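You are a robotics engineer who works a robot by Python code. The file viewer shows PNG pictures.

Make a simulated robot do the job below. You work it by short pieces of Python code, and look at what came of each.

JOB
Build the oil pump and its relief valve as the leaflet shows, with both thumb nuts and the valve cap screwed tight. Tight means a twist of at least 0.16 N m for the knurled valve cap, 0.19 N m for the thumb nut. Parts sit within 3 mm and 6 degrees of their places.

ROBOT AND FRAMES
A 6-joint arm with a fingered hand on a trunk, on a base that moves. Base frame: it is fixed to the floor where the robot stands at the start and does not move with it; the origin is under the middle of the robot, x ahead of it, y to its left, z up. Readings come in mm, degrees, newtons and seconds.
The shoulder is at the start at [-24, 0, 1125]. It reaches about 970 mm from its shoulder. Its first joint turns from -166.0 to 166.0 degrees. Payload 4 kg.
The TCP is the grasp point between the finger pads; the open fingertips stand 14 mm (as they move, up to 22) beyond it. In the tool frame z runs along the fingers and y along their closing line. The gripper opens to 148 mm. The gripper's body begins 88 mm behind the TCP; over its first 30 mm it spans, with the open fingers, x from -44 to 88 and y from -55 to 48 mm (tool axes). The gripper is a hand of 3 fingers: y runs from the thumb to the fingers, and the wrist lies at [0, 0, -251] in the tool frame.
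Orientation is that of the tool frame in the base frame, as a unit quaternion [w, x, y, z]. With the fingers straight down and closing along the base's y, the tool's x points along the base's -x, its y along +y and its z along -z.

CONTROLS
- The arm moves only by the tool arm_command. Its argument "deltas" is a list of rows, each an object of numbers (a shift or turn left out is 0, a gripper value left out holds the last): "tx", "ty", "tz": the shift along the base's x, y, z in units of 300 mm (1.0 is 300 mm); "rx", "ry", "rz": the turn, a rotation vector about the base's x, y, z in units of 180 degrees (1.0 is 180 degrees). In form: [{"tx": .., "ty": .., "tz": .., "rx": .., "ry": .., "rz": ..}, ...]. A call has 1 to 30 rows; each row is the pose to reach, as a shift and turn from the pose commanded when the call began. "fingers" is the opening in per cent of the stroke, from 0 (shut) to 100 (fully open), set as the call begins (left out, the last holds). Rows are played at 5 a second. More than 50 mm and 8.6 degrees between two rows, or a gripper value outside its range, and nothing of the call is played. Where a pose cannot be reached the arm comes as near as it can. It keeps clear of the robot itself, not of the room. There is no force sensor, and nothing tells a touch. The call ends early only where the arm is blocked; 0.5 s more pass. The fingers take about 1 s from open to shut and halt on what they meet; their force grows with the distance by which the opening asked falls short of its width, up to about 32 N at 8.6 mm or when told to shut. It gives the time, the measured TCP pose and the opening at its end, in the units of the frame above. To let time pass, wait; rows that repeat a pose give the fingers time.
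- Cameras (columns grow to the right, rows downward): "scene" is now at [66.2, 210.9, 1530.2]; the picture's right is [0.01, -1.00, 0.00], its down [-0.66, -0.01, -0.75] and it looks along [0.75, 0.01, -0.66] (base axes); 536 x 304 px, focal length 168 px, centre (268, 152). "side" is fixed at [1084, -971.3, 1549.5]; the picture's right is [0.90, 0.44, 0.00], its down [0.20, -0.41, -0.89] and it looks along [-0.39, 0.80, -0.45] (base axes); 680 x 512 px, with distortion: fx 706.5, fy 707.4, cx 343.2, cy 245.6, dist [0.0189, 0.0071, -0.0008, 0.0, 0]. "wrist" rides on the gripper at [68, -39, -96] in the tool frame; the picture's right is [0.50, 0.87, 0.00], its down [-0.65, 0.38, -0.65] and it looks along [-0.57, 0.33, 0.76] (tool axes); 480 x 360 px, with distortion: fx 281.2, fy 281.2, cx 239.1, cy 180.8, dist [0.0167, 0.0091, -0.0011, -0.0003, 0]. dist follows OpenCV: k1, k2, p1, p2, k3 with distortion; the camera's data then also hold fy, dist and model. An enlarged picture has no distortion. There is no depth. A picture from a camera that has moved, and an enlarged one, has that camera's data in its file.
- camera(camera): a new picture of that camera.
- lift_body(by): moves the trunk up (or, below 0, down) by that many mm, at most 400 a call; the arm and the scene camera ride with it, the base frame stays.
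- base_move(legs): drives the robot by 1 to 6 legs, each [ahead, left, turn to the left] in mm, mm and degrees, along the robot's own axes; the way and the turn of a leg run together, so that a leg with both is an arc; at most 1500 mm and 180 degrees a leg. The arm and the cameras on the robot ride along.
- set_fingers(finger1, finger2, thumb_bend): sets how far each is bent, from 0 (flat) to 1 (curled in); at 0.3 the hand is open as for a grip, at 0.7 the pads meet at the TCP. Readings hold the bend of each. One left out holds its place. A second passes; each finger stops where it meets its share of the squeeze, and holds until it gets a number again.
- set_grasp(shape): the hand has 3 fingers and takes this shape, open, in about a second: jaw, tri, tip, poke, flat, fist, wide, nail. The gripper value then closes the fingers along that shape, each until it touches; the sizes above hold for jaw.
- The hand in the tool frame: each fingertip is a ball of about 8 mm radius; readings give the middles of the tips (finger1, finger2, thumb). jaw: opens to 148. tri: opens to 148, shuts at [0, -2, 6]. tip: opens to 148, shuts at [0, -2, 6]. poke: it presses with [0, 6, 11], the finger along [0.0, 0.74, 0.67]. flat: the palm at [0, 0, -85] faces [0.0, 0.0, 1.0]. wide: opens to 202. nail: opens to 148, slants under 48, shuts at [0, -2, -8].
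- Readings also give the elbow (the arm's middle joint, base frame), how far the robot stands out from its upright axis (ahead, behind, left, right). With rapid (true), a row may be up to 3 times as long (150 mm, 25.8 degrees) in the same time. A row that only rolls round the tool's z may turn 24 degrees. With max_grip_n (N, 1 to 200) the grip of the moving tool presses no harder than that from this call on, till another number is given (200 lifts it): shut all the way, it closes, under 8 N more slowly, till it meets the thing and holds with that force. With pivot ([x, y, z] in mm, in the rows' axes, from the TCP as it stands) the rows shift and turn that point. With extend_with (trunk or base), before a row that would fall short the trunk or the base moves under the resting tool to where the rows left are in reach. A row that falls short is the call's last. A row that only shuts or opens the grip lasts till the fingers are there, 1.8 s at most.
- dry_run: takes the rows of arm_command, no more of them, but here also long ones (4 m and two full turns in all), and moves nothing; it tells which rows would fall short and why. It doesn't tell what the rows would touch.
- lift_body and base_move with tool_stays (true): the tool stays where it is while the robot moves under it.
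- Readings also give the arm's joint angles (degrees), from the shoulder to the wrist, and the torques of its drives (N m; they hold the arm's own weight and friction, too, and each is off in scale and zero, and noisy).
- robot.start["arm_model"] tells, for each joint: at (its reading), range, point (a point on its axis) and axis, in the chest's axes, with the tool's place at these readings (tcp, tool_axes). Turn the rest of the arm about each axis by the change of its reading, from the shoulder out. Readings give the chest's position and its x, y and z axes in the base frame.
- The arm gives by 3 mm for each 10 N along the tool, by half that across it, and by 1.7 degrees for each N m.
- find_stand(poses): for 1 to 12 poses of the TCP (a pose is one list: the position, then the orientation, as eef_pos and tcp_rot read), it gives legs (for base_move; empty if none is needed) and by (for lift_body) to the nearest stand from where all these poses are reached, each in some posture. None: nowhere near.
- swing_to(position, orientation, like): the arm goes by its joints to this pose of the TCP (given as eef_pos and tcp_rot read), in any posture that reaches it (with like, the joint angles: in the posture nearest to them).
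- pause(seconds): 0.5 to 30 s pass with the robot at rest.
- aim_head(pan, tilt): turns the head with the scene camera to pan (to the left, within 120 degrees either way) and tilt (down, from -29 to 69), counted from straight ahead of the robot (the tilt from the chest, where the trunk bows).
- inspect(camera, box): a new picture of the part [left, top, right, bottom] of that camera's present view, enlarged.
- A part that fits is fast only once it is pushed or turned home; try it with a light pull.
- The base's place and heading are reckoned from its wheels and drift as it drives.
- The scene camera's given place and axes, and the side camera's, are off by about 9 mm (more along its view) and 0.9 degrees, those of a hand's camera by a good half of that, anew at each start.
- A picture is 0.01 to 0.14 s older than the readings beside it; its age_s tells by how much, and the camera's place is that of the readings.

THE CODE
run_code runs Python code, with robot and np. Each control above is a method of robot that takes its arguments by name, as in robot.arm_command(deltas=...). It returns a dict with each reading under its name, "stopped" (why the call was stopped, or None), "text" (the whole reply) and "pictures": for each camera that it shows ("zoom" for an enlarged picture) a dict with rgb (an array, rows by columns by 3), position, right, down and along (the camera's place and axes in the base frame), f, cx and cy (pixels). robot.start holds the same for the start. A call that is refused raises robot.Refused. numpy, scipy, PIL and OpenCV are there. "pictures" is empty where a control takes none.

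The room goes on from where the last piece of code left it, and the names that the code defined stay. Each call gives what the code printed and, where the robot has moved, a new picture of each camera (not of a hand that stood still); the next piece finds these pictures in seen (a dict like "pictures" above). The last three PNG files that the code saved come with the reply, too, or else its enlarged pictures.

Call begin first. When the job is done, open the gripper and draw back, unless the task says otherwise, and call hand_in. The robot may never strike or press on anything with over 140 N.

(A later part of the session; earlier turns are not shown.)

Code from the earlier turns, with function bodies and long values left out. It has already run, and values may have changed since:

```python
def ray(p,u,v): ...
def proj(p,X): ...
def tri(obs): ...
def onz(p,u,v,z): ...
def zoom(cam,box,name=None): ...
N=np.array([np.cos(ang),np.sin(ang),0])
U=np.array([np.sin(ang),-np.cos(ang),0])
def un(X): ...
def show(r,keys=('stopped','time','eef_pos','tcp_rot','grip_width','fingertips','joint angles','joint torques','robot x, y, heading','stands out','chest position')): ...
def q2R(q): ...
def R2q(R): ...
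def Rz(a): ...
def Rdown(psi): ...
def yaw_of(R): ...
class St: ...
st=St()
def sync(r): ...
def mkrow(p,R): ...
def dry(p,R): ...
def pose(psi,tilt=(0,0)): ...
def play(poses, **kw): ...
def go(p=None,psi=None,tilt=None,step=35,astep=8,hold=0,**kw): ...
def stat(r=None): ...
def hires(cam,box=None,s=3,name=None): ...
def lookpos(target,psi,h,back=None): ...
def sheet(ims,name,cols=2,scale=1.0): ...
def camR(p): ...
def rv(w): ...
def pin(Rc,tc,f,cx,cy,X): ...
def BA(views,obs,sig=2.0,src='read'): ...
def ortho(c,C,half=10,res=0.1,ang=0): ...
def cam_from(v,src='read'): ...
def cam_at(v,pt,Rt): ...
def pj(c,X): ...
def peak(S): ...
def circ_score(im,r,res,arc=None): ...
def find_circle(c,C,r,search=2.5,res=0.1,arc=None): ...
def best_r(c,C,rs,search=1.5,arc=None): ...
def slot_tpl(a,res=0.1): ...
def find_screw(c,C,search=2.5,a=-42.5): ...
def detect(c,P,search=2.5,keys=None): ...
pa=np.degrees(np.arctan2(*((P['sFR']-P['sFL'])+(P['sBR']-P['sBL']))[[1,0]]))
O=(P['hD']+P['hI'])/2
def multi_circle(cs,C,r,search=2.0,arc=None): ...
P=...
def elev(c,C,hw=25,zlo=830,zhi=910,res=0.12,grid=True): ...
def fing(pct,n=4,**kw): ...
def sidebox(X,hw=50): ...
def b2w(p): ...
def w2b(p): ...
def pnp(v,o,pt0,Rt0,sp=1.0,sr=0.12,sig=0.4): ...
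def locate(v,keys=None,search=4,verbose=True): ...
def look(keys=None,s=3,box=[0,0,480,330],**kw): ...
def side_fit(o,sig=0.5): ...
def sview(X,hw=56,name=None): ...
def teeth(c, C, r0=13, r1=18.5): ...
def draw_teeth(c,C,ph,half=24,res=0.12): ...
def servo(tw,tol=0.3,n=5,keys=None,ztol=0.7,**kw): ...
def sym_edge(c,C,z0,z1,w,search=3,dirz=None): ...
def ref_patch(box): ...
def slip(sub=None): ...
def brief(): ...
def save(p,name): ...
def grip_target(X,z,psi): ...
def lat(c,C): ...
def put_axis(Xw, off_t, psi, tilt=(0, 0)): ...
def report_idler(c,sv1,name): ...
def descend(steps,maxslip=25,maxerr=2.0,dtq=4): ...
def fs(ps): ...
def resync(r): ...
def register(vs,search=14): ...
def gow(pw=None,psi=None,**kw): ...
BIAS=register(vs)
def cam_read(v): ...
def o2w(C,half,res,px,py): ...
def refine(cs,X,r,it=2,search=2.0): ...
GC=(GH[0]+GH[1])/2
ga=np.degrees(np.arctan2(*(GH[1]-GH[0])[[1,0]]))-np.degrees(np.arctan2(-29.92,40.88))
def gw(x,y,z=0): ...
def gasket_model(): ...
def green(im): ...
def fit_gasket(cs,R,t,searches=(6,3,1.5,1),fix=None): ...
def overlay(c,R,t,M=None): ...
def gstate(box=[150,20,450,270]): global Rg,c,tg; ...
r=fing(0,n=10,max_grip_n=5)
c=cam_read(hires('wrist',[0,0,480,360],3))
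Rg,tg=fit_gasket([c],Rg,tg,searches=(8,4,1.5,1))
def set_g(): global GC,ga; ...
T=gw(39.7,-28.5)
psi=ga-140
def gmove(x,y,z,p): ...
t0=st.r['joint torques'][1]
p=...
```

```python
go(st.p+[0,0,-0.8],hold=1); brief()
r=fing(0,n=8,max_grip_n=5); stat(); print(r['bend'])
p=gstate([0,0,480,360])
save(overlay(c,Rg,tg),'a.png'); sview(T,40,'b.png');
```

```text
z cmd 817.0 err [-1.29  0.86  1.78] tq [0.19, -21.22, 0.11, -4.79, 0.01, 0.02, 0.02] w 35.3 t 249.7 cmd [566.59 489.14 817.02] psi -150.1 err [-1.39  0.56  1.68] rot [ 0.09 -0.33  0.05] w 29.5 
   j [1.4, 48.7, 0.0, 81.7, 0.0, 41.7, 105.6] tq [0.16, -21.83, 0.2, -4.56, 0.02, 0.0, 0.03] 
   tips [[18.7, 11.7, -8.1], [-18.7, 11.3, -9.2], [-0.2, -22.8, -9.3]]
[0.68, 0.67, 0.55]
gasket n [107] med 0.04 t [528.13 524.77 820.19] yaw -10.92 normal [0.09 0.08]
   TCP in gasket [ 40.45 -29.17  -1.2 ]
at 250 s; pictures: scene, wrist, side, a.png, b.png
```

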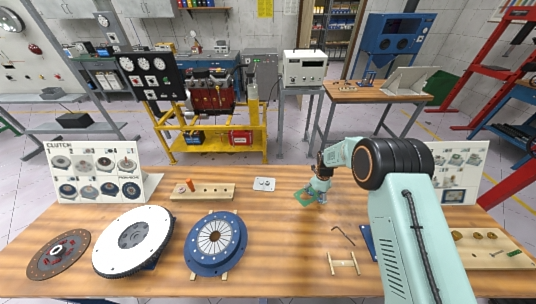

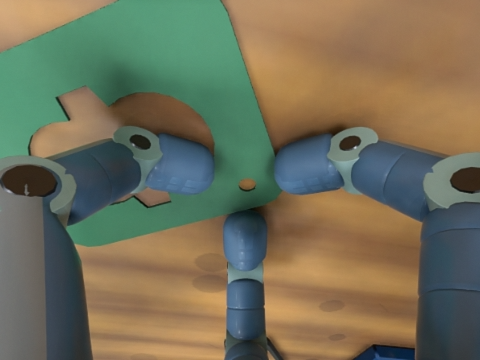

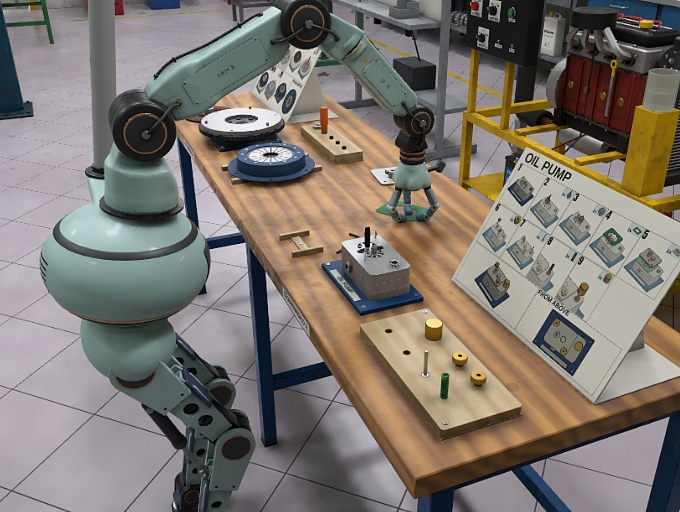

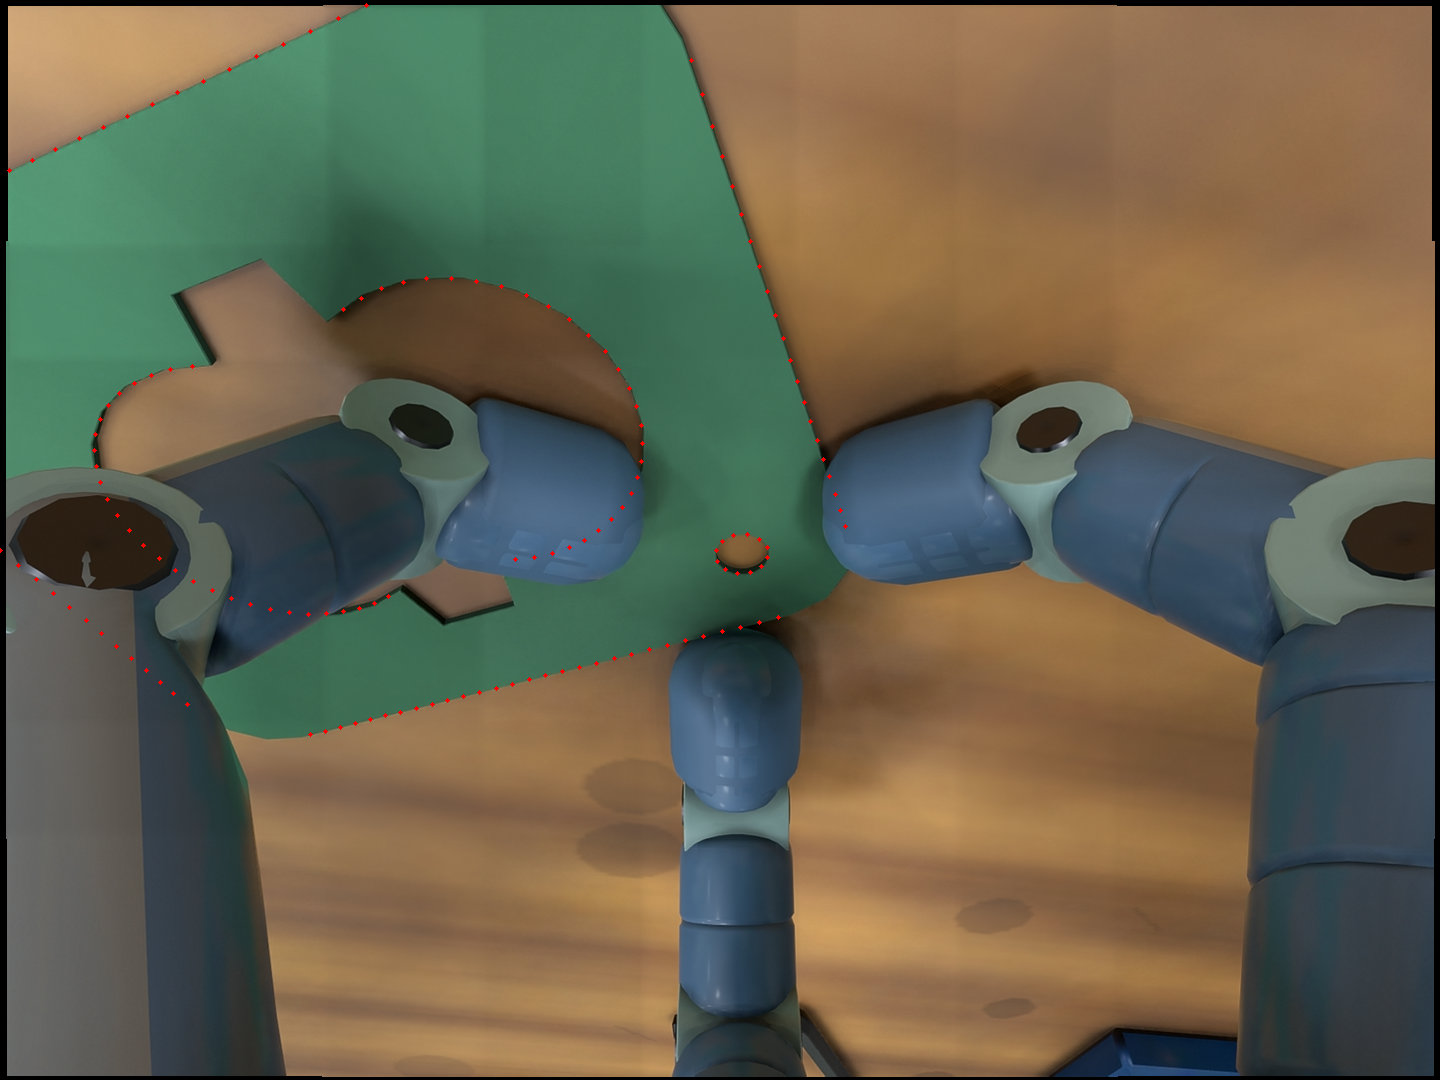

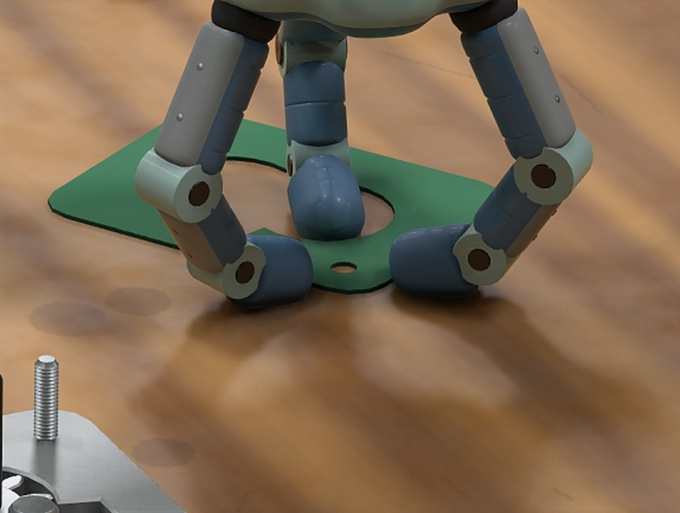

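```python
go(st.p+[0,0,10],step=5,hold=1); stat()
c=cam_read(hires('wrist',[0,0,480,360],3)); Rg,tg=fit_gasket([c],Rg,tg+[0,0,4],searches=(8,4,1.5,1)); print(Rg.T@(c['tool'][0]-tg))
save(overlay(c,Rg,tg),'a.png'); sview(T,40,'b.png');
```

```text
t 250.4 cmd [566.59 489.14 827.02] psi -150.1 err [-0.79  1.46  0.98] rot [ 0.09 -0.33  0.05] w 29.0 
   j [1.2, 47.8, 0.0, 82.0, -0.1, 42.4, 105.8] tq [0.11, -22.88, 0.03, -5.73, -0.03, 0.05, 0.04] 
   tips [[18.7, 11.7, -8.1], [-18.7, 11.3, -9.2], [0.9, -22.7, -8.4]]
gasket n [106] med 0.03 t [527.63 525.31 827.76] yaw -10.98 normal [-0.8   1.69]
[ 40.49 -29.23  -1.12]
at 250 s; pictures: scene, wrist, side, a.png, b.png
```

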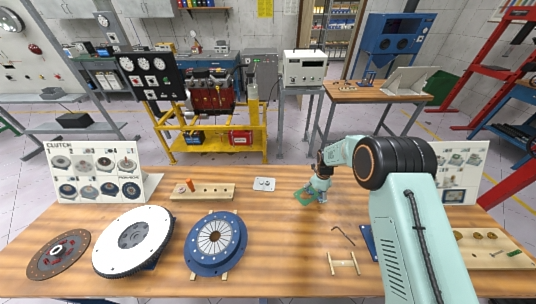

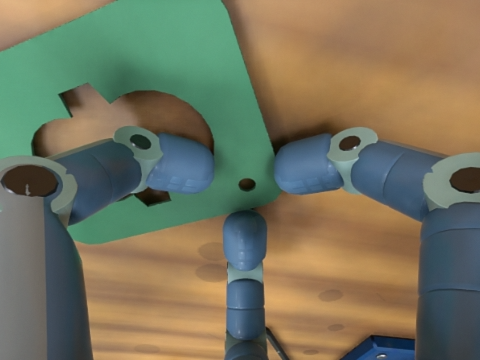

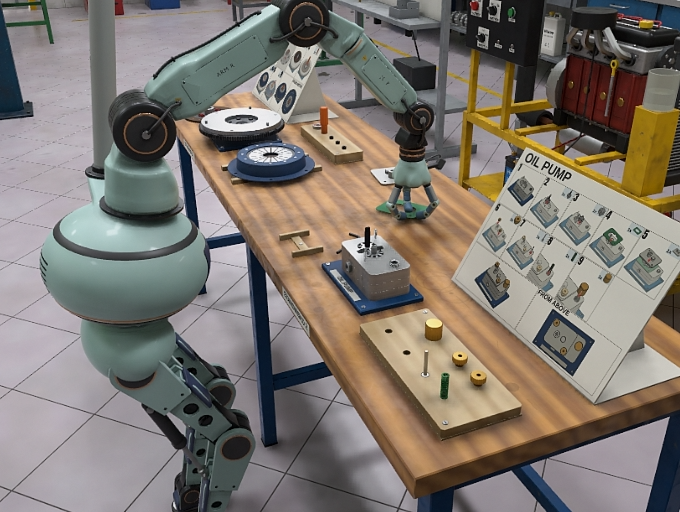

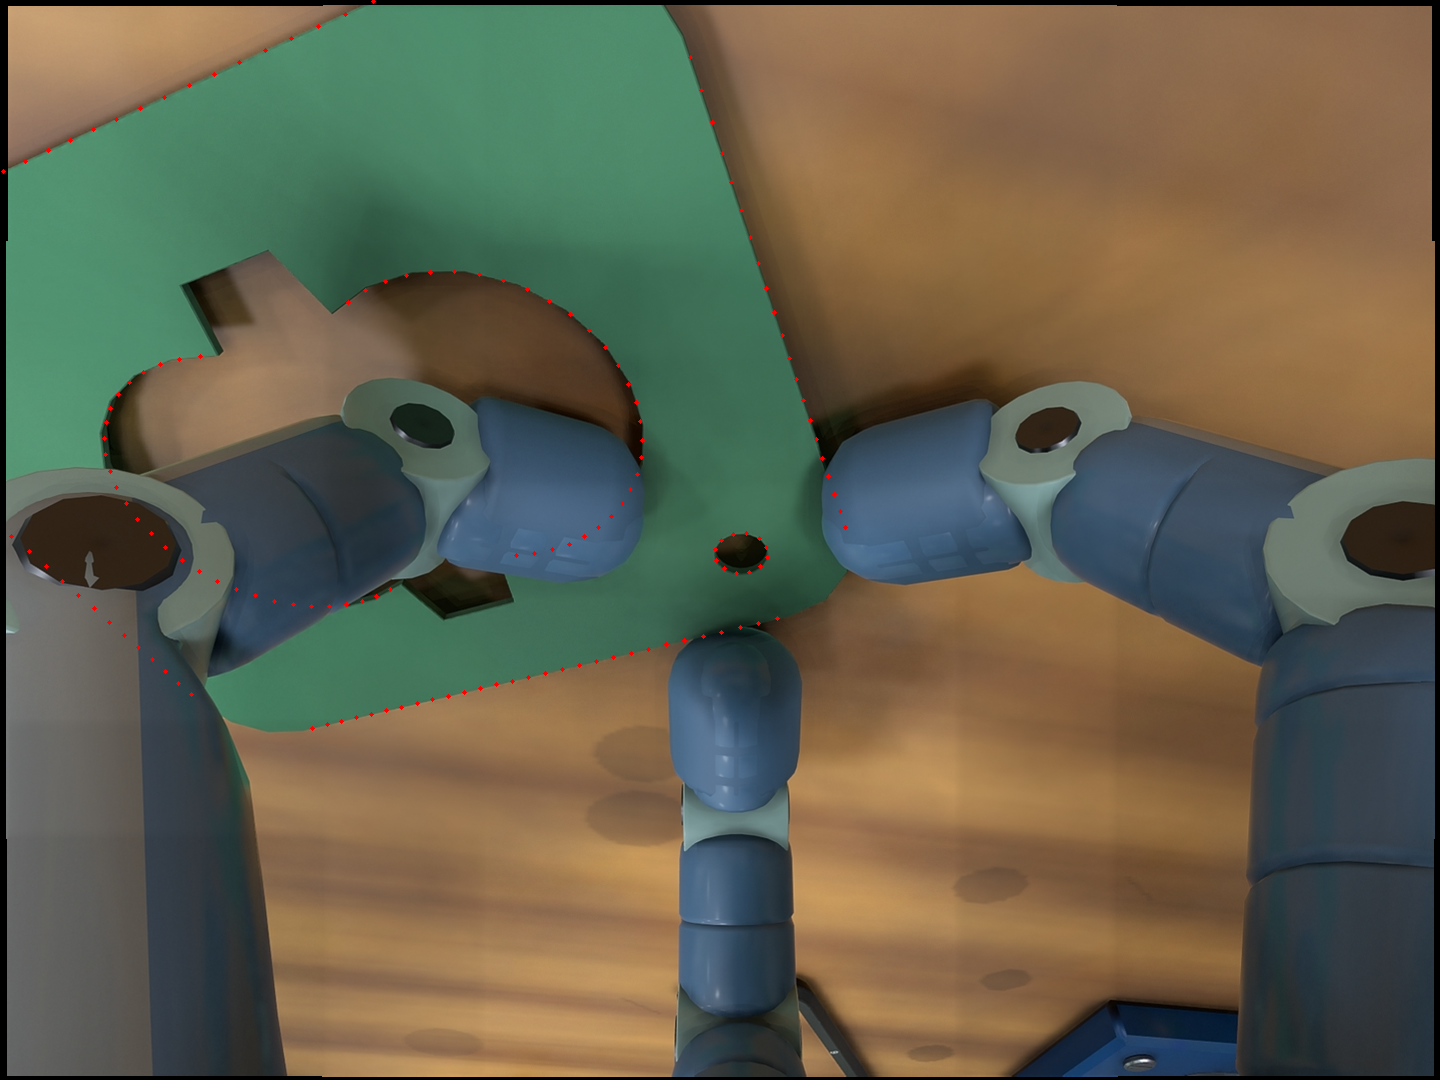

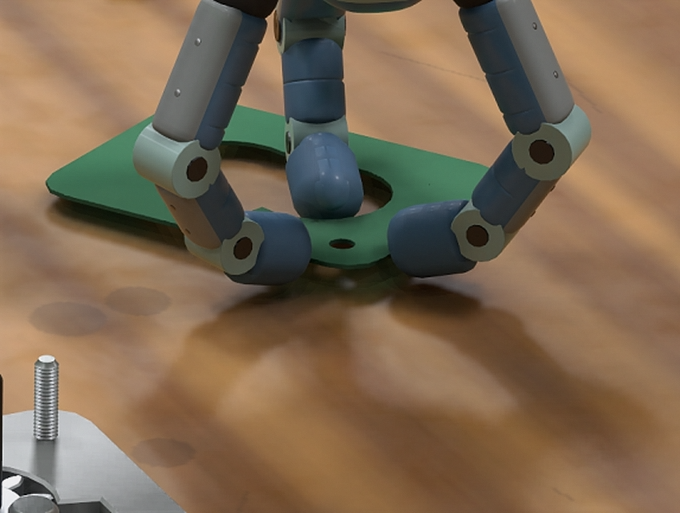

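```python
def inhand(c,R,t):
    pt,Rt=c['tool']; return Rt.T@R,Rt.T@(t-pt)
def gmeasure(c,sr=(4,1.5,1),extra=[]):
    global Rg,tg,gRt,gtt
    pt,Rt=c['tool']; Rg,tg=fit_gasket([c]+extra,Rt@gRt,pt+Rt@gtt,searches=sr); gRt,gtt=inhand(c,Rg,tg)
    print('   in hand',gtt,'tilt',np.degrees(gRt[:2,2]))
gRt,gtt=inhand(c,Rg,tg); print(gtt,np.degrees(gRt[:2,2]))
go(st.p+[0,0,12],step=4)
st.r=robot.pause(seconds=4); stat()
c=cam_read(hires('wrist',[0,0,320,300],3)); gmeasure(c)
st.r=robot.pause(seconds=6); stat()
c=cam_read(hires('wrist',[0,0,320,300],3)); gmeasure(c)
sview(T,40,'b.png');
```

```text
[-11.57 -48.59   0.25] [ 0.43 -1.72]
t 255.3 cmd [566.59 489.14 839.02] psi -150.1 err [-0.39  0.76  0.98] rot [ 0.09 -0.33  0.05] w 27.8 
   j [1.3, 46.7, 0.0, 81.9, 0.0, 43.5, 105.7] tq [0.17, -23.37, 0.2, -5.57, 0.04, 0.0, 0.03] 
   tips [[18.7, 11.7, -8.1], [-18.8, 10.8, -8.2], [0.9, -22.7, -8.4]]
gasket n [106] med 0.04 t [528.69 525.48 840.18] yaw -10.65 normal [0.08 0.14]
   in hand [-11.68 -48.47  -0.68] tilt [0.45 0.05]
t 261.3 cmd [566.59 489.14 839.02] psi -150.1 err [-0.39  0.76  0.98] rot [ 0.09 -0.33  0.05] w 28.7 
   j [1.3, 46.7, 0.0, 81.9, 0.0, 43.5, 105.7] tq [0.31, -23.54, 0.26, -5.5, 0.03, -0.05, 0.01] 
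   tips [[18.7, 10.3, -8.3], [-19.7, 11.7, -8.2], [0.9, -22.7, -8.4]]
gasket n [107] med 0.04 t [528.71 526.22 839.27] yaw -11.52 normal [-0.63  1.44]
   in hand [-11.3  -49.11   0.23] tilt [ 0.48 -1.43]
at 261 s; pictures: scene, wrist, side, b.png
```

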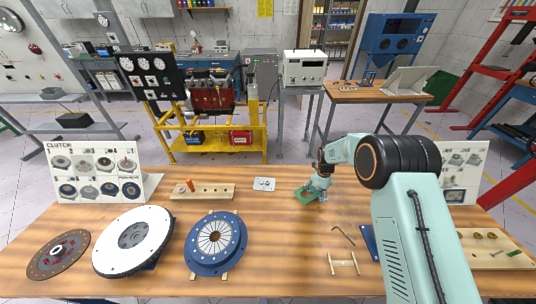

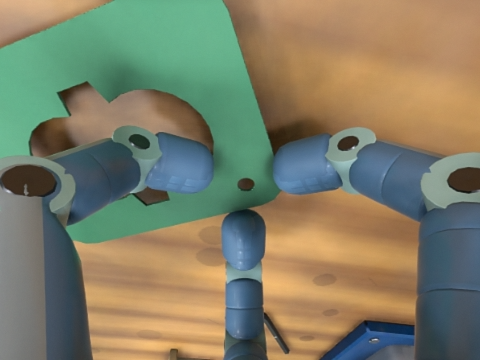

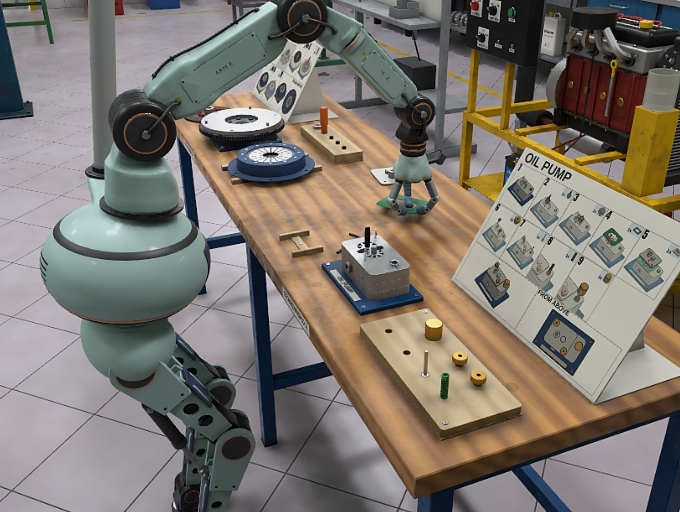

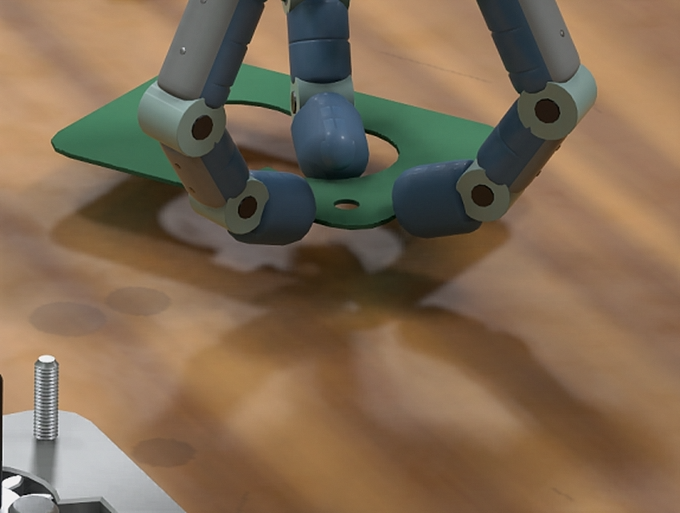

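```python
def sgo(pw,psi=None,tilt=None,vmax=12,amax=4):
    # smooth (eased) world move
    p=w2b(np.array(pw,float)-BIAS); psi=st.psi if psi is None else psi-st.Wy; tilt=st.tilt if tilt is None else np.array(tilt,float)
    n=int(max(2,np.ceil(1.5*np.linalg.norm(p-st.p)/vmax),np.ceil(1.5*abs(psi-st.psi)/amax)))
    ks=[(1-np.cos(np.pi*k/n))/2 for k in range(1,n+1)]
    return play([(st.p+(p-st.p)*k,st.psi+(psi-st.psi)*k,st.tilt+(tilt-st.tilt)*k) for k in ks])
def cur(): return b2w(st.p)+BIAS
sgo(np.r_[cur()[:2],950],vmax=14)
sgo(np.r_[(U*250+N*520)[:2],950],psi=-181.7,vmax=18)
sgo(np.r_[P['stF'][:2],945],vmax=14); stat()
c=look(box=[0,0,480,360]); gmeasure(c); print('target',O,pa)
save(overlay(c,Rg,tg),'a.png'); sv1=sview(np.r_[O[:2],920],50,'b.png')
```

```text
t 271.9 cmd [600.8  127.66 943.99] psi -181.7 err [0.   0.14 1.81] rot [-0.23  0.    0.19] w 28.2 
   j [40.1, 21.7, 0.0, 113.3, 7.4, 39.4, 92.9] tq [1.57, -16.17, 0.23, -5.18, 0.0, -0.1, -0.01] 
   tips [[18.7, 10.3, -8.3], [-18.5, 10.7, -7.5], [-0.1, -22.5, -8.0]]
tool [596.51 126.36 945.18] -cmd [-0.87 -0.39  0.82] rot [-0.16 -0.04  0.06] sd [0.29 0.1  0.55] {'sBL': 0.1, 'idT': 0.0}
gasket n [104] med 0.05 t [588.   174.89 944.94] yaw -43.74 normal [-0.1   1.25]
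   in hand [ -9.9  -48.27   0.1 ] tilt [-0.09 -1.08]
target [586.72 177.25 865.92] -42.83379098544029
at 272 s; pictures: scene, wrist, side, a.png, b.png
```

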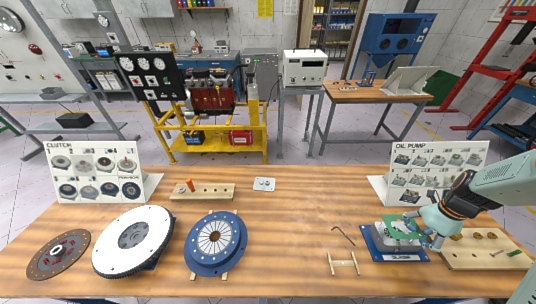

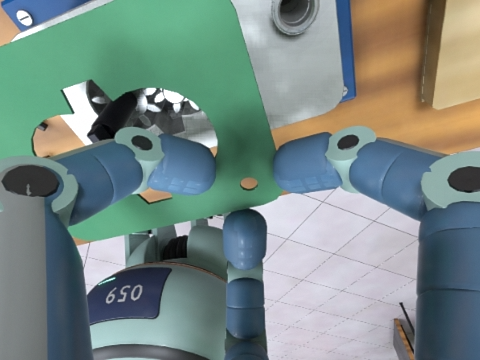

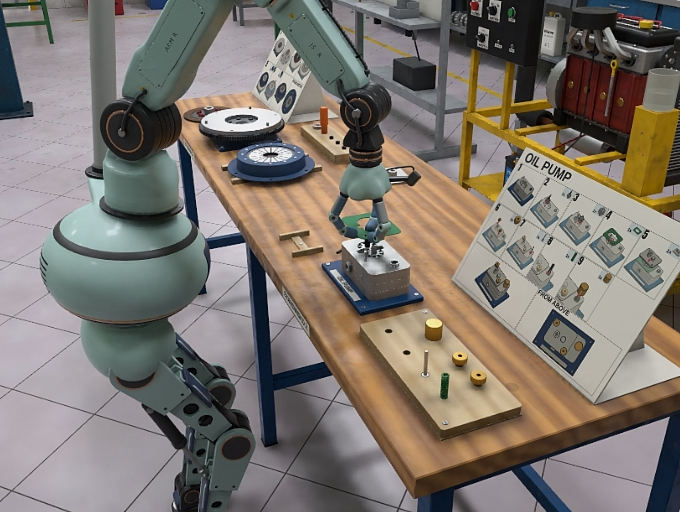

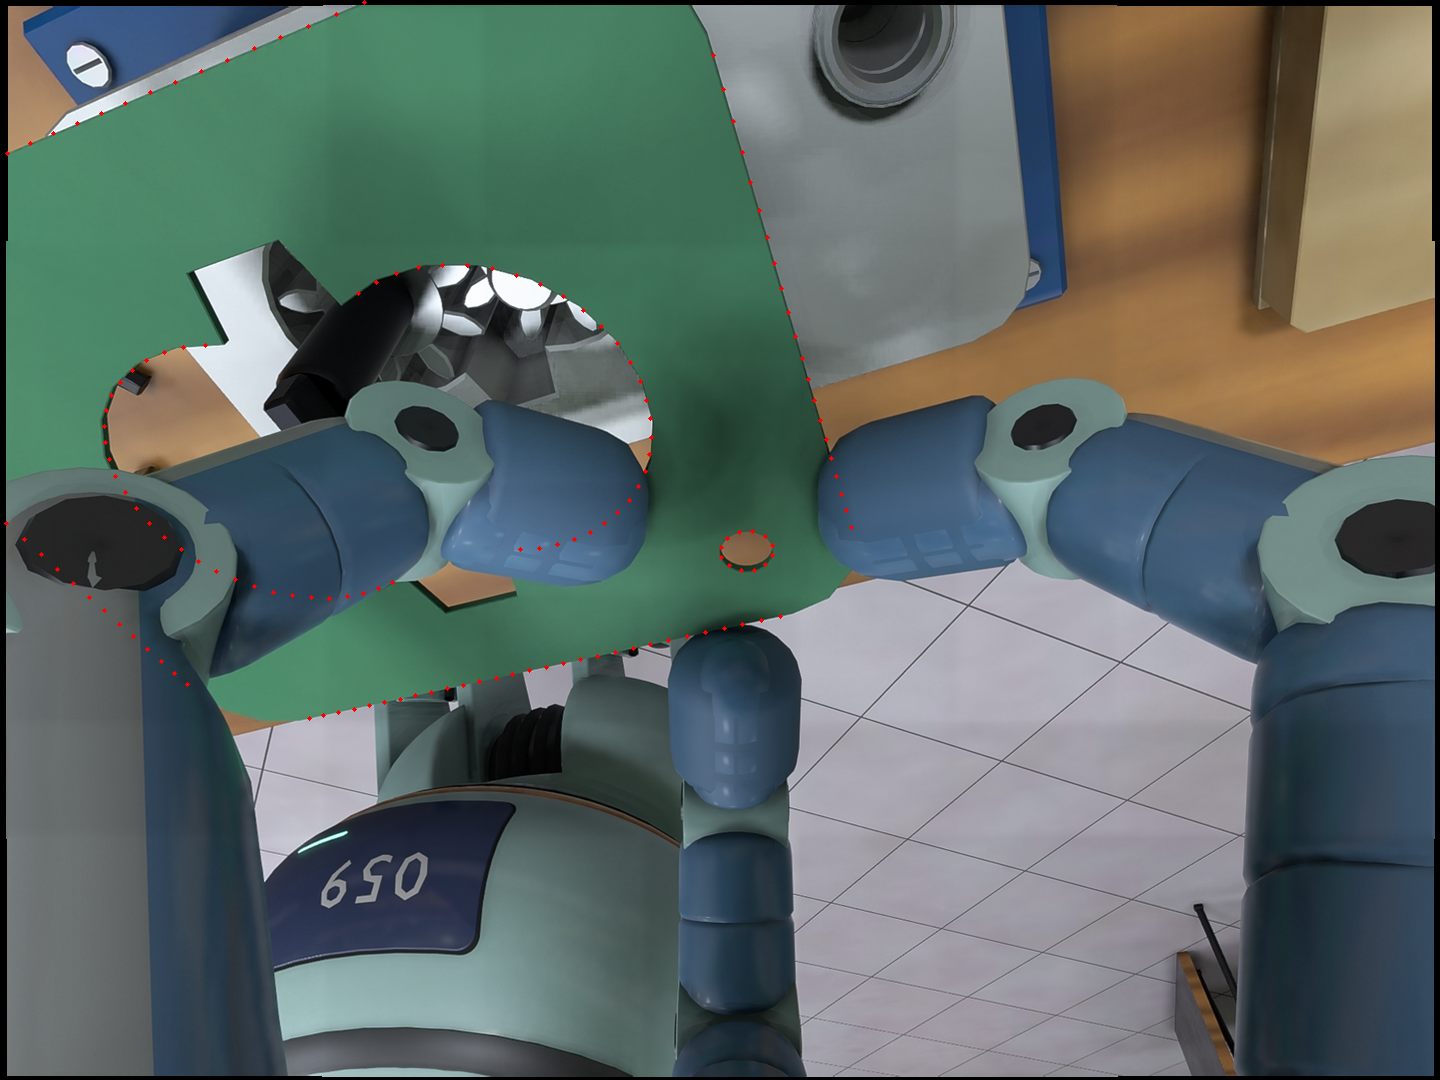

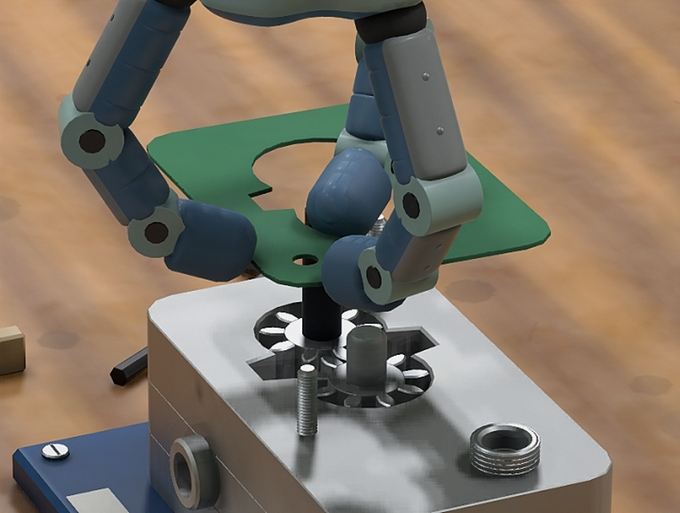

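```python
OS=(P['stF']+P['stB'])/2
def holes_err(R,t):
    return [ (t+R@np.array(h)-P[k]).round(2) for h,k in (((40.88,-29.92,0),'stF'),((-40.88,29.92,0),'stB'))]
def galign(z,level=False,gain=1.0,step=3):
    # move the gasket's middle to above the studs' middle at height z
    pt,Rt=c['tool']; dy=pa-np.degrees(np.arctan2(Rg[1,0],Rg[0,0]))
    Rc=Rz(dy); tl=np.zeros(2)
    if level:
        n=Rg[:,2]; tl=np.degrees([n[1],-n[0]]); Rc=rv(np.radians([tl[0],tl[1],0]))@Rc
    newp=np.r_[OS[:2],z]-Rc@(tg-pt)
    d=newp-pt; d[:2]*=gain
    go(st.p+d,psi=st.psi+dy*gain,tilt=st.tilt+tl,step=step,hold=1)
galign(917,level=True,step=5)
def gcheck():
    global c,sv1
    c=look(box=[0,0,480,300]); gmeasure(c); print('  wrist',holes_err(Rg,tg))
    sv1=sview(np.r_[O[:2],905],50); Rs_,ts_=fit_gasket([sv1,c],Rg,tg,searches=(2,1)); print('  both',holes_err(Rs_,ts_))
gcheck(); save(overlay(c,Rg,tg),'a.png'); save(overlay(sv1,Rg,tg),'b.png')
```

```text
tool [596.73 128.89 916.12] -cmd [-0.23 -0.38  0.77] rot [-0.13  0.01 -0.29] sd [0.05 0.06 0.14] {'sBL': 0.1, 'V': 0.1, 'idT': 0.1}
gasket n [104] med 0.04 t [587.8  177.37 917.08] yaw -43.23 normal [-0.12 -0.25]
   in hand [ -9.85 -48.31  -0.  ] tilt [-0.24 -0.86]
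  wrist [array([0.54, 0.19, 6.94]), array([1.43, 0.01, 7.32])]
gasket n [90, 104] med 0.09 t [587.68 177.31 916.86] yaw -43.20 normal [-0.05 -0.18]
  both [array([0.45, 0.14, 6.76]), array([ 1.29, -0.05,  7.05])]
at 274 s; pictures: scene, wrist, side, a.png, b.png
```

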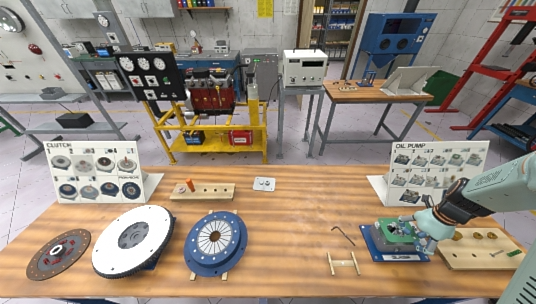

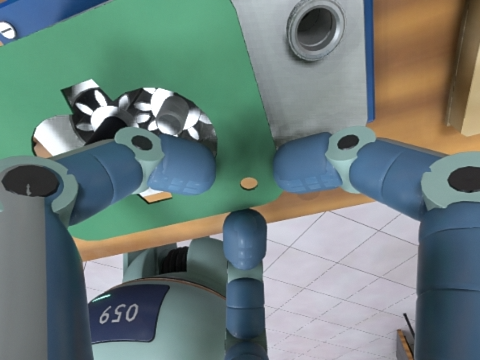

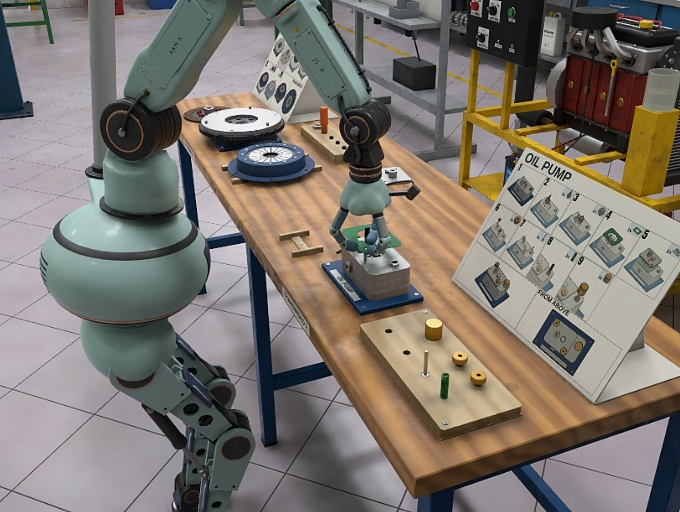

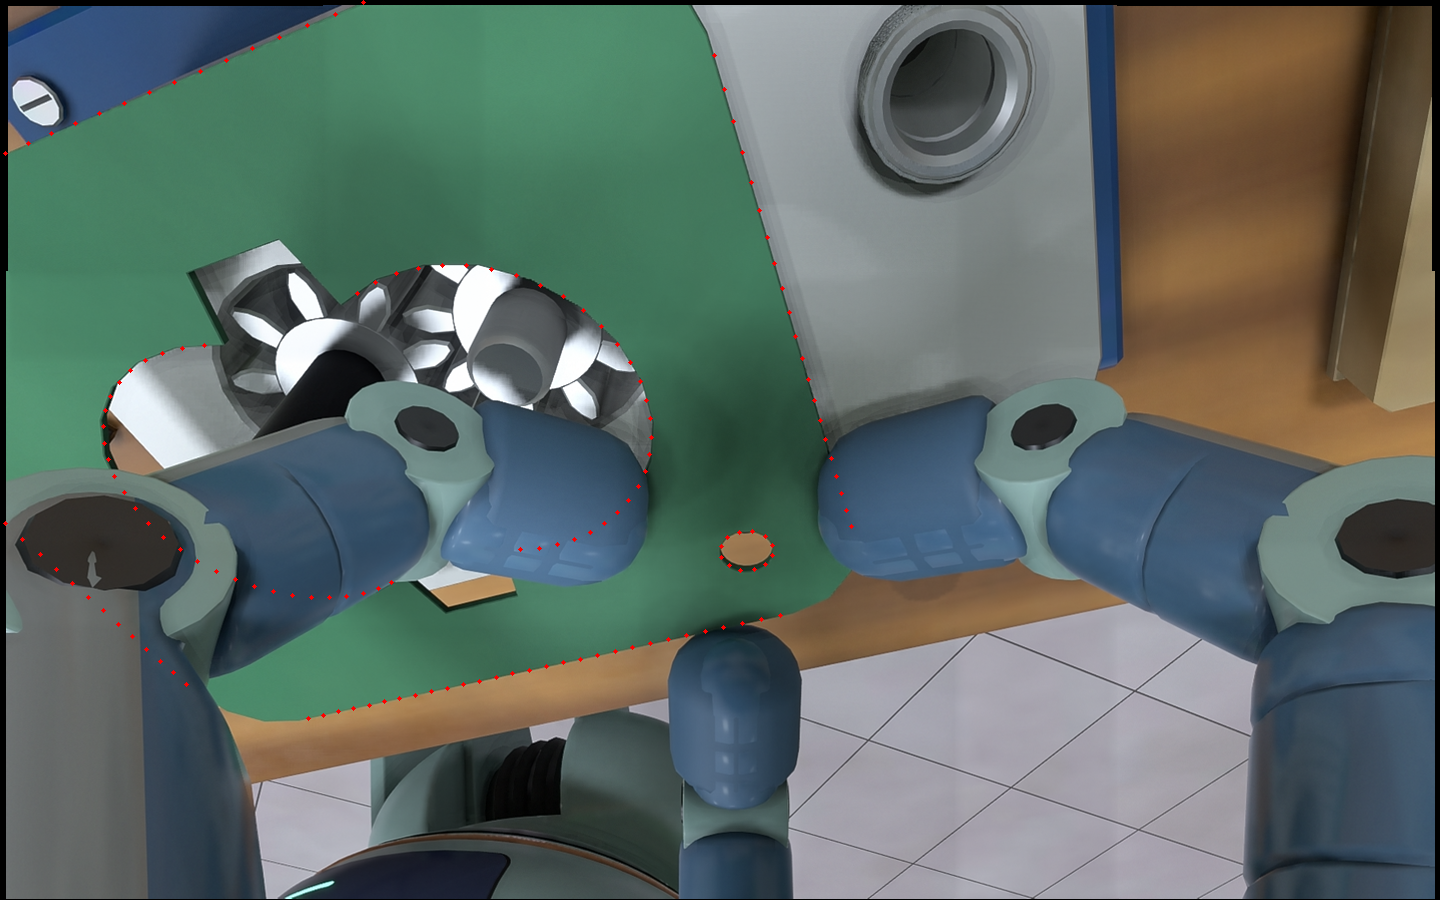

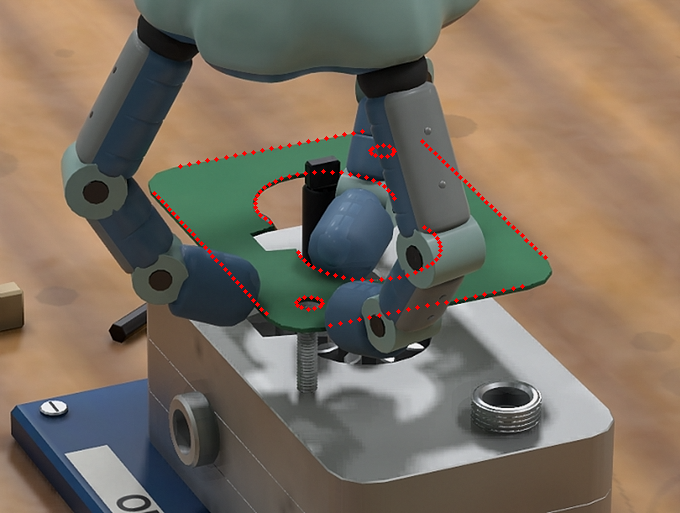

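```python
def worst(): return max(np.linalg.norm(e[:2]) for e in holes_err(Rg,tg))
galign(913.5,step=2); gcheck()
for i in range(4):
    if worst()<0.6: break
    galign(913,gain=0.8,step=2); gcheck()
if worst()<0.9:
    for dz in (2,2,2):
        go(st.p+[0,0,-dz],step=1); brief(); print(); gcheck()
        if np.degrees(np.linalg.norm(Rg[:2,2]))>2.5: print('tilted'); break
save(c,'a.png'); save(sv1,'b.png')
```

```text
tool [595.12 128.49 912.26] -cmd [-1.19 -0.74  0.49] rot [-0.06  0.17 -0.21] sd [0.05 0.05 0.13] {'V': 0.0, 'idT': 0.0}
gasket n [105] med 0.03 t [585.79 176.89 913.32] yaw -42.75 normal [ 0.01 -0.33]
   in hand [ -9.86 -48.3   -0.01] tilt [-0.26 -0.86]
  wrist [array([-1.05, -0.21,  3.09]), array([-1.  , -0.55,  3.64])]
gasket n [91, 105] med 0.08 t [585.68 176.85 913.11] yaw -42.68 normal [ 0.05 -0.2 ]
  both [array([-1.1 , -0.24,  2.98]), array([-1.17, -0.61,  3.33])]
tool [596.13 129.03 911.81] -cmd [-0.95 -0.5   0.36] rot [-0.07  0.05 -0.14] sd [0.05 0.05 0.12] {'stF': 0.4, 'V': 0.1, 'idT': 0.3}
gasket n [105] med 0.03 t [586.8  177.43 912.9 ] yaw -42.76 normal [-0.15 -0.36]
   in hand [ -9.85 -48.31  -0.07] tilt [-0.3  -0.81]
  wrist [array([-0.05,  0.33,  2.67]), array([ 0.02, -0.01,  3.23])]
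gasket n [90, 105] med 0.08 t [586.68 177.41 912.67] yaw -42.73 normal [-0.03 -0.23]
  both [array([-0.14,  0.32,  2.54]), array([-0.12, -0.04,  2.91])]
z cmd 909.1 err [0.71 1.06 2.21] tq [1.49, -17.11, 0.17, -4.56, 0.1, -0.11, 0.03] w 28.2 
tool [596.1  129.01 911.14] -cmd [-0.98 -0.51  1.69] rot [-0.08  0.07 -0.16] sd [0.05 0.05 0.1 ] {'stF': 0.3, 'V': 0.1, 'idT': 0.1}
gasket n [105] med 0.03 t [586.78 177.41 912.23] yaw -42.80 normal [-0.12 -0.37]
   in hand [ -9.85 -48.31  -0.07] tilt [-0.3  -0.79]
  wrist [array([-0.1 ,  0.31,  1.99]), array([ 0.03, -0.02,  2.57])]
gasket n [88, 105] med 0.07 t [586.66 177.39 911.99] yaw -42.75 normal [-0.02 -0.21]
  both [array([-0.18,  0.29,  1.87]), array([-0.13, -0.05,  2.21])]
z cmd 907.1 err [-0.39  0.76  2.21] tq [1.17, -16.93, 0.25, -4.65, 0.09, -0.04, -0.02] w 28.2 
tool [596.2  128.95 909.08] -cmd [-0.88 -0.57  1.62] rot [-0.15  0.12 -0.14] sd [0.05 0.07 0.12] {'stF': 0.1, 'V': 0.1}
gasket n [106] med 0.03 t [586.57 177.56 908.74] yaw -42.32 normal [-0.28  1.36]
   in hand [-10.14 -48.48   1.3 ] tilt [-0.53 -2.45]
  wrist [array([0.1 , 0.55, 0.03]), array([-0.58,  0.03, -2.45])]
gasket n [79, 107] med 0.1 t [586.38 177.42 908.37] yaw -42.21 normal [-0.31  1.53]
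  both [array([-0.01,  0.43, -0.19]), array([-0.86, -0.13, -2.97])]
z cmd 905.1 err [-0.49  0.26  0.81] tq [1.33, -17.14, 0.18, -4.44, 0.07, 0.0, 0.01] w 27.6 
tool [596.42 128.89 906.9 ] -cmd [-0.66 -0.63  1.45] rot [-0.18  0.06 -0.14] sd [0.05 0.07 0.12] {'stF': 0.1, 'V': 0.1}
gasket n [104] med 0.03 t [586.75 177.54 906.4 ] yaw -42.07 normal [-0.69  1.53]
   in hand [-10.17 -48.53   1.44] tilt [-0.87 -2.58]
  wrist [array([ 0.49,  0.59, -2.1 ]), array([-0.62, -0.03, -5.  ])]
gasket n [78, 106] med 0.1 t [586.51 177.39 905.97] yaw -42.01 normal [-0.65  1.68]
  both [array([ 0.3 ,  0.44, -2.4 ]), array([-0.9 , -0.2 , -5.56])]
at 277 s; pictures: scene, wrist, side, a.png, b.png
```

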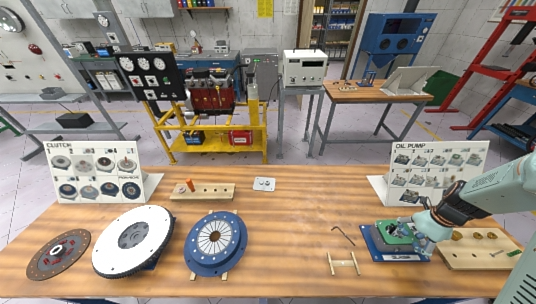

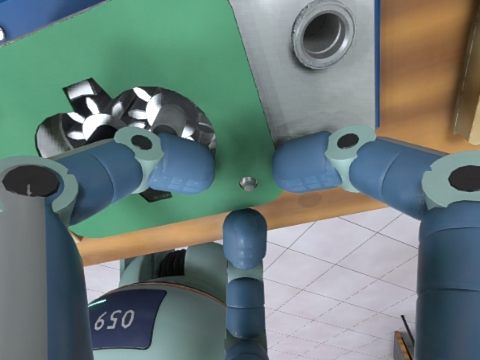

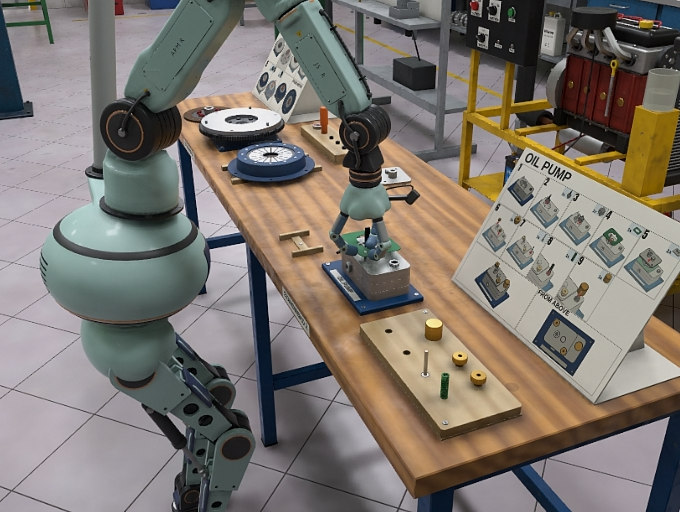

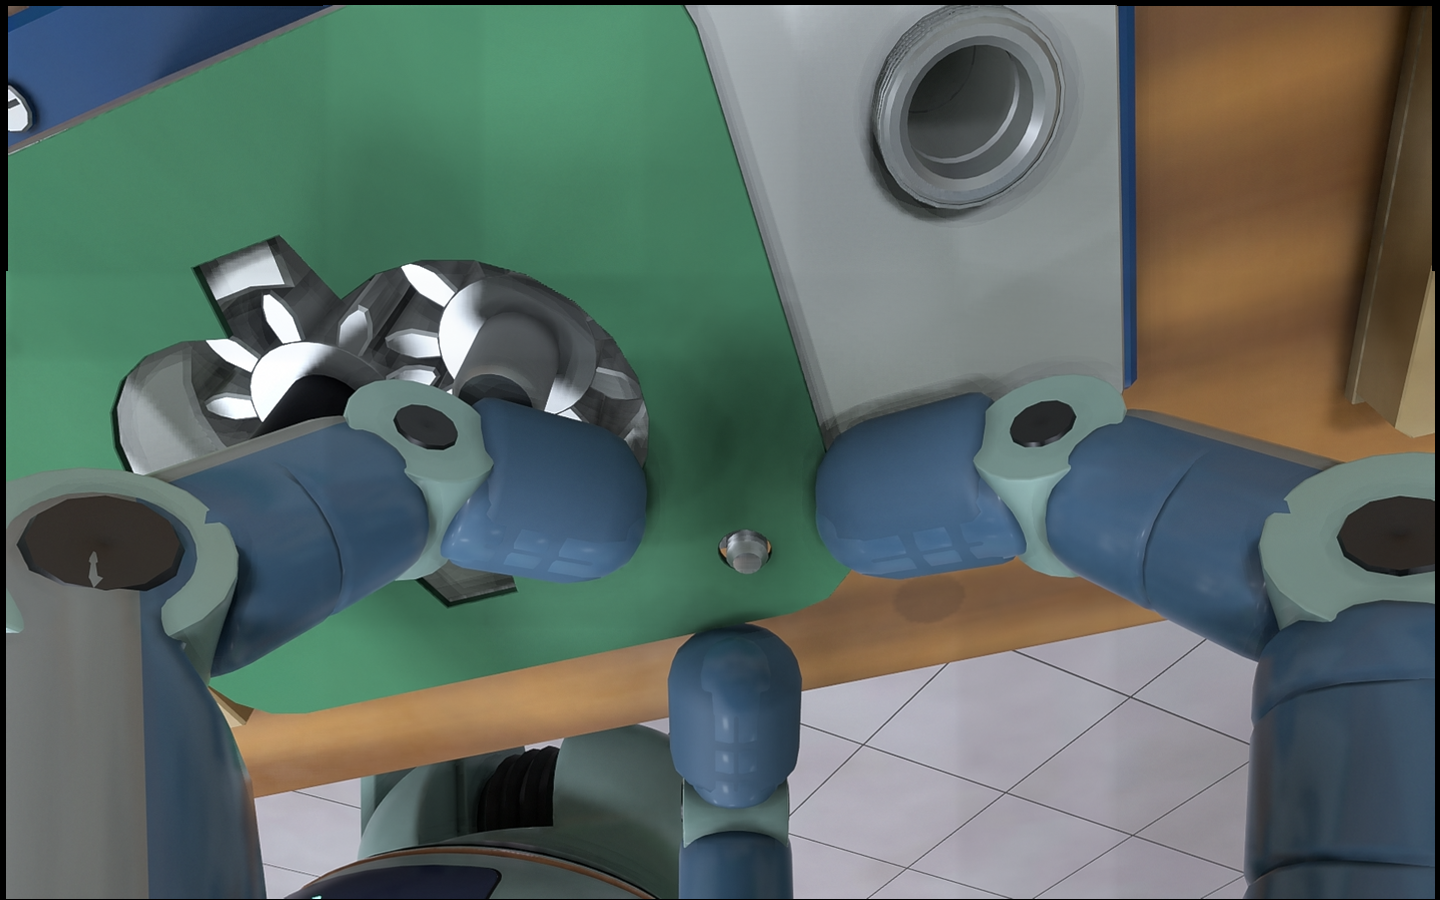

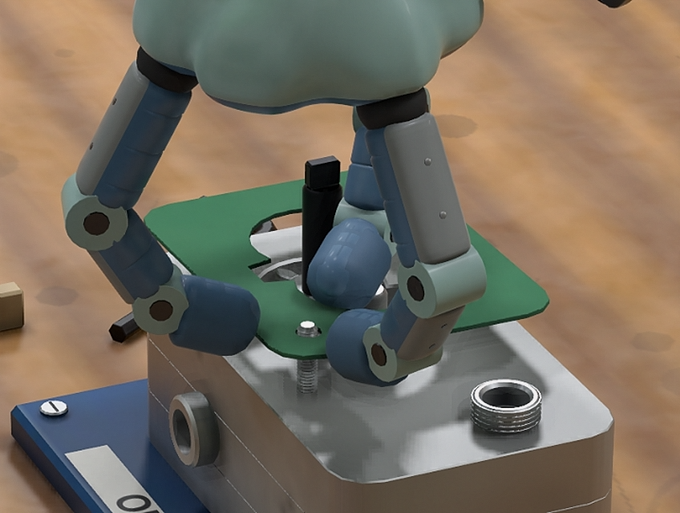

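```python
go(st.p+[0,0,-3],step=1); brief(); print(); gcheck()
go(st.p+[0,0,-2],step=1); brief(); print(); gcheck()
r=fing(25,n=8); stat()
c=look(box=[0,0,480,300]); Rg,tg=fit_gasket([c],Rz(pa),np.r_[OS[:2],890.4],searches=(6,3,1.5,1)); print(holes_err(Rg,tg))
save(overlay(c,Rg,tg),'a.png'); sv1=sview(np.r_[O[:2],905],50,'b.png')
```

```text
z cmd 902.1 err [-0.39  0.86  0.81] tq [1.41, -17.2, 0.13, -4.74, 0.05, 0.0, 0.0] w 27.5 
tool [595.99 129.11 903.51] -cmd [-1.09 -0.42  1.06] rot [-0.18  0.06 -0.13] sd [0.04 0.07 0.11] {'stF': 0.1, 'V': 0.1}
gasket n [103] med 0.04 t [586.62 177.77 903.11] yaw -42.45 normal [-0.92  1.18]
   in hand [ -9.88 -48.55   1.33] tilt [-1.1  -2.24]
  wrist [array([ 0.02,  0.74, -5.64]), array([-0.42,  0.27, -8.03])]
gasket n [76, 104] med 0.08 t [586.47 177.73 902.83] yaw -42.43 normal [-0.89  1.35]
  both [array([-0.1 ,  0.7 , -5.78]), array([-0.59,  0.22, -8.45])]
z cmd 900.1 err [-0.29  0.96  2.11] tq [1.51, -16.84, 0.16, -4.61, 0.24, 0.12, -0.05] w 27.6 
tool [595.96 129.71 901.51] -cmd [-1.11  0.19  1.05] rot [-0.07  0.1  -0.17] sd [0.04 0.07 0.11] {'stF': 0.0, 'V': 0.0}
gasket n [101] med 0.03 t [586.85 178.2  901.77] yaw -42.70 normal [0.08 0.43]
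   in hand [ -9.65 -48.38   0.77] tilt [-0.13 -1.61]
  wrist [array([ 0.05,  1.11, -7.81]), array([ 0.01,  0.75, -8.56])]
gasket n [80, 102] med 0.08 t [586.7  178.17 901.41] yaw -42.68 normal [0.25 0.69]
  both [array([-0.08,  1.1 , -7.97]), array([-0.15,  0.72, -9.1 ])]
t 280.9 cmd [600.49 130.44 900.09] psi -180.4 err [-0.29  0.76  2.61] rot [ 0.01  0.01 -0.02] w 36.5 
   j [39.9, 26.6, 0.0, 114.4, 10.9, 33.7, 88.7] tq [1.05, -16.82, 0.09, -4.28, 0.13, -0.01, 0.04] 
   tips [[22.9, 12.5, -8.1], [-22.2, 13.3, -8.1], [0.1, -27.2, -8.5]]
tool [595.92 129.54 901.93] -cmd [-1.16  0.02  1.47] rot [ 0.01  0.09 -0.13] sd [0.04 0.07 0.11] {'stF': 0.0, 'V': 0.0}
gasket n [118] med 0.03 t [586.72 177.71 890.74] yaw -42.37 normal [-0.06 -0.19]
[array([  0.21,   0.68, -19.35]), array([ -0.39,   0.21, -19.06])]
at 281 s; pictures: scene, wrist, side, a.png, b.png
```

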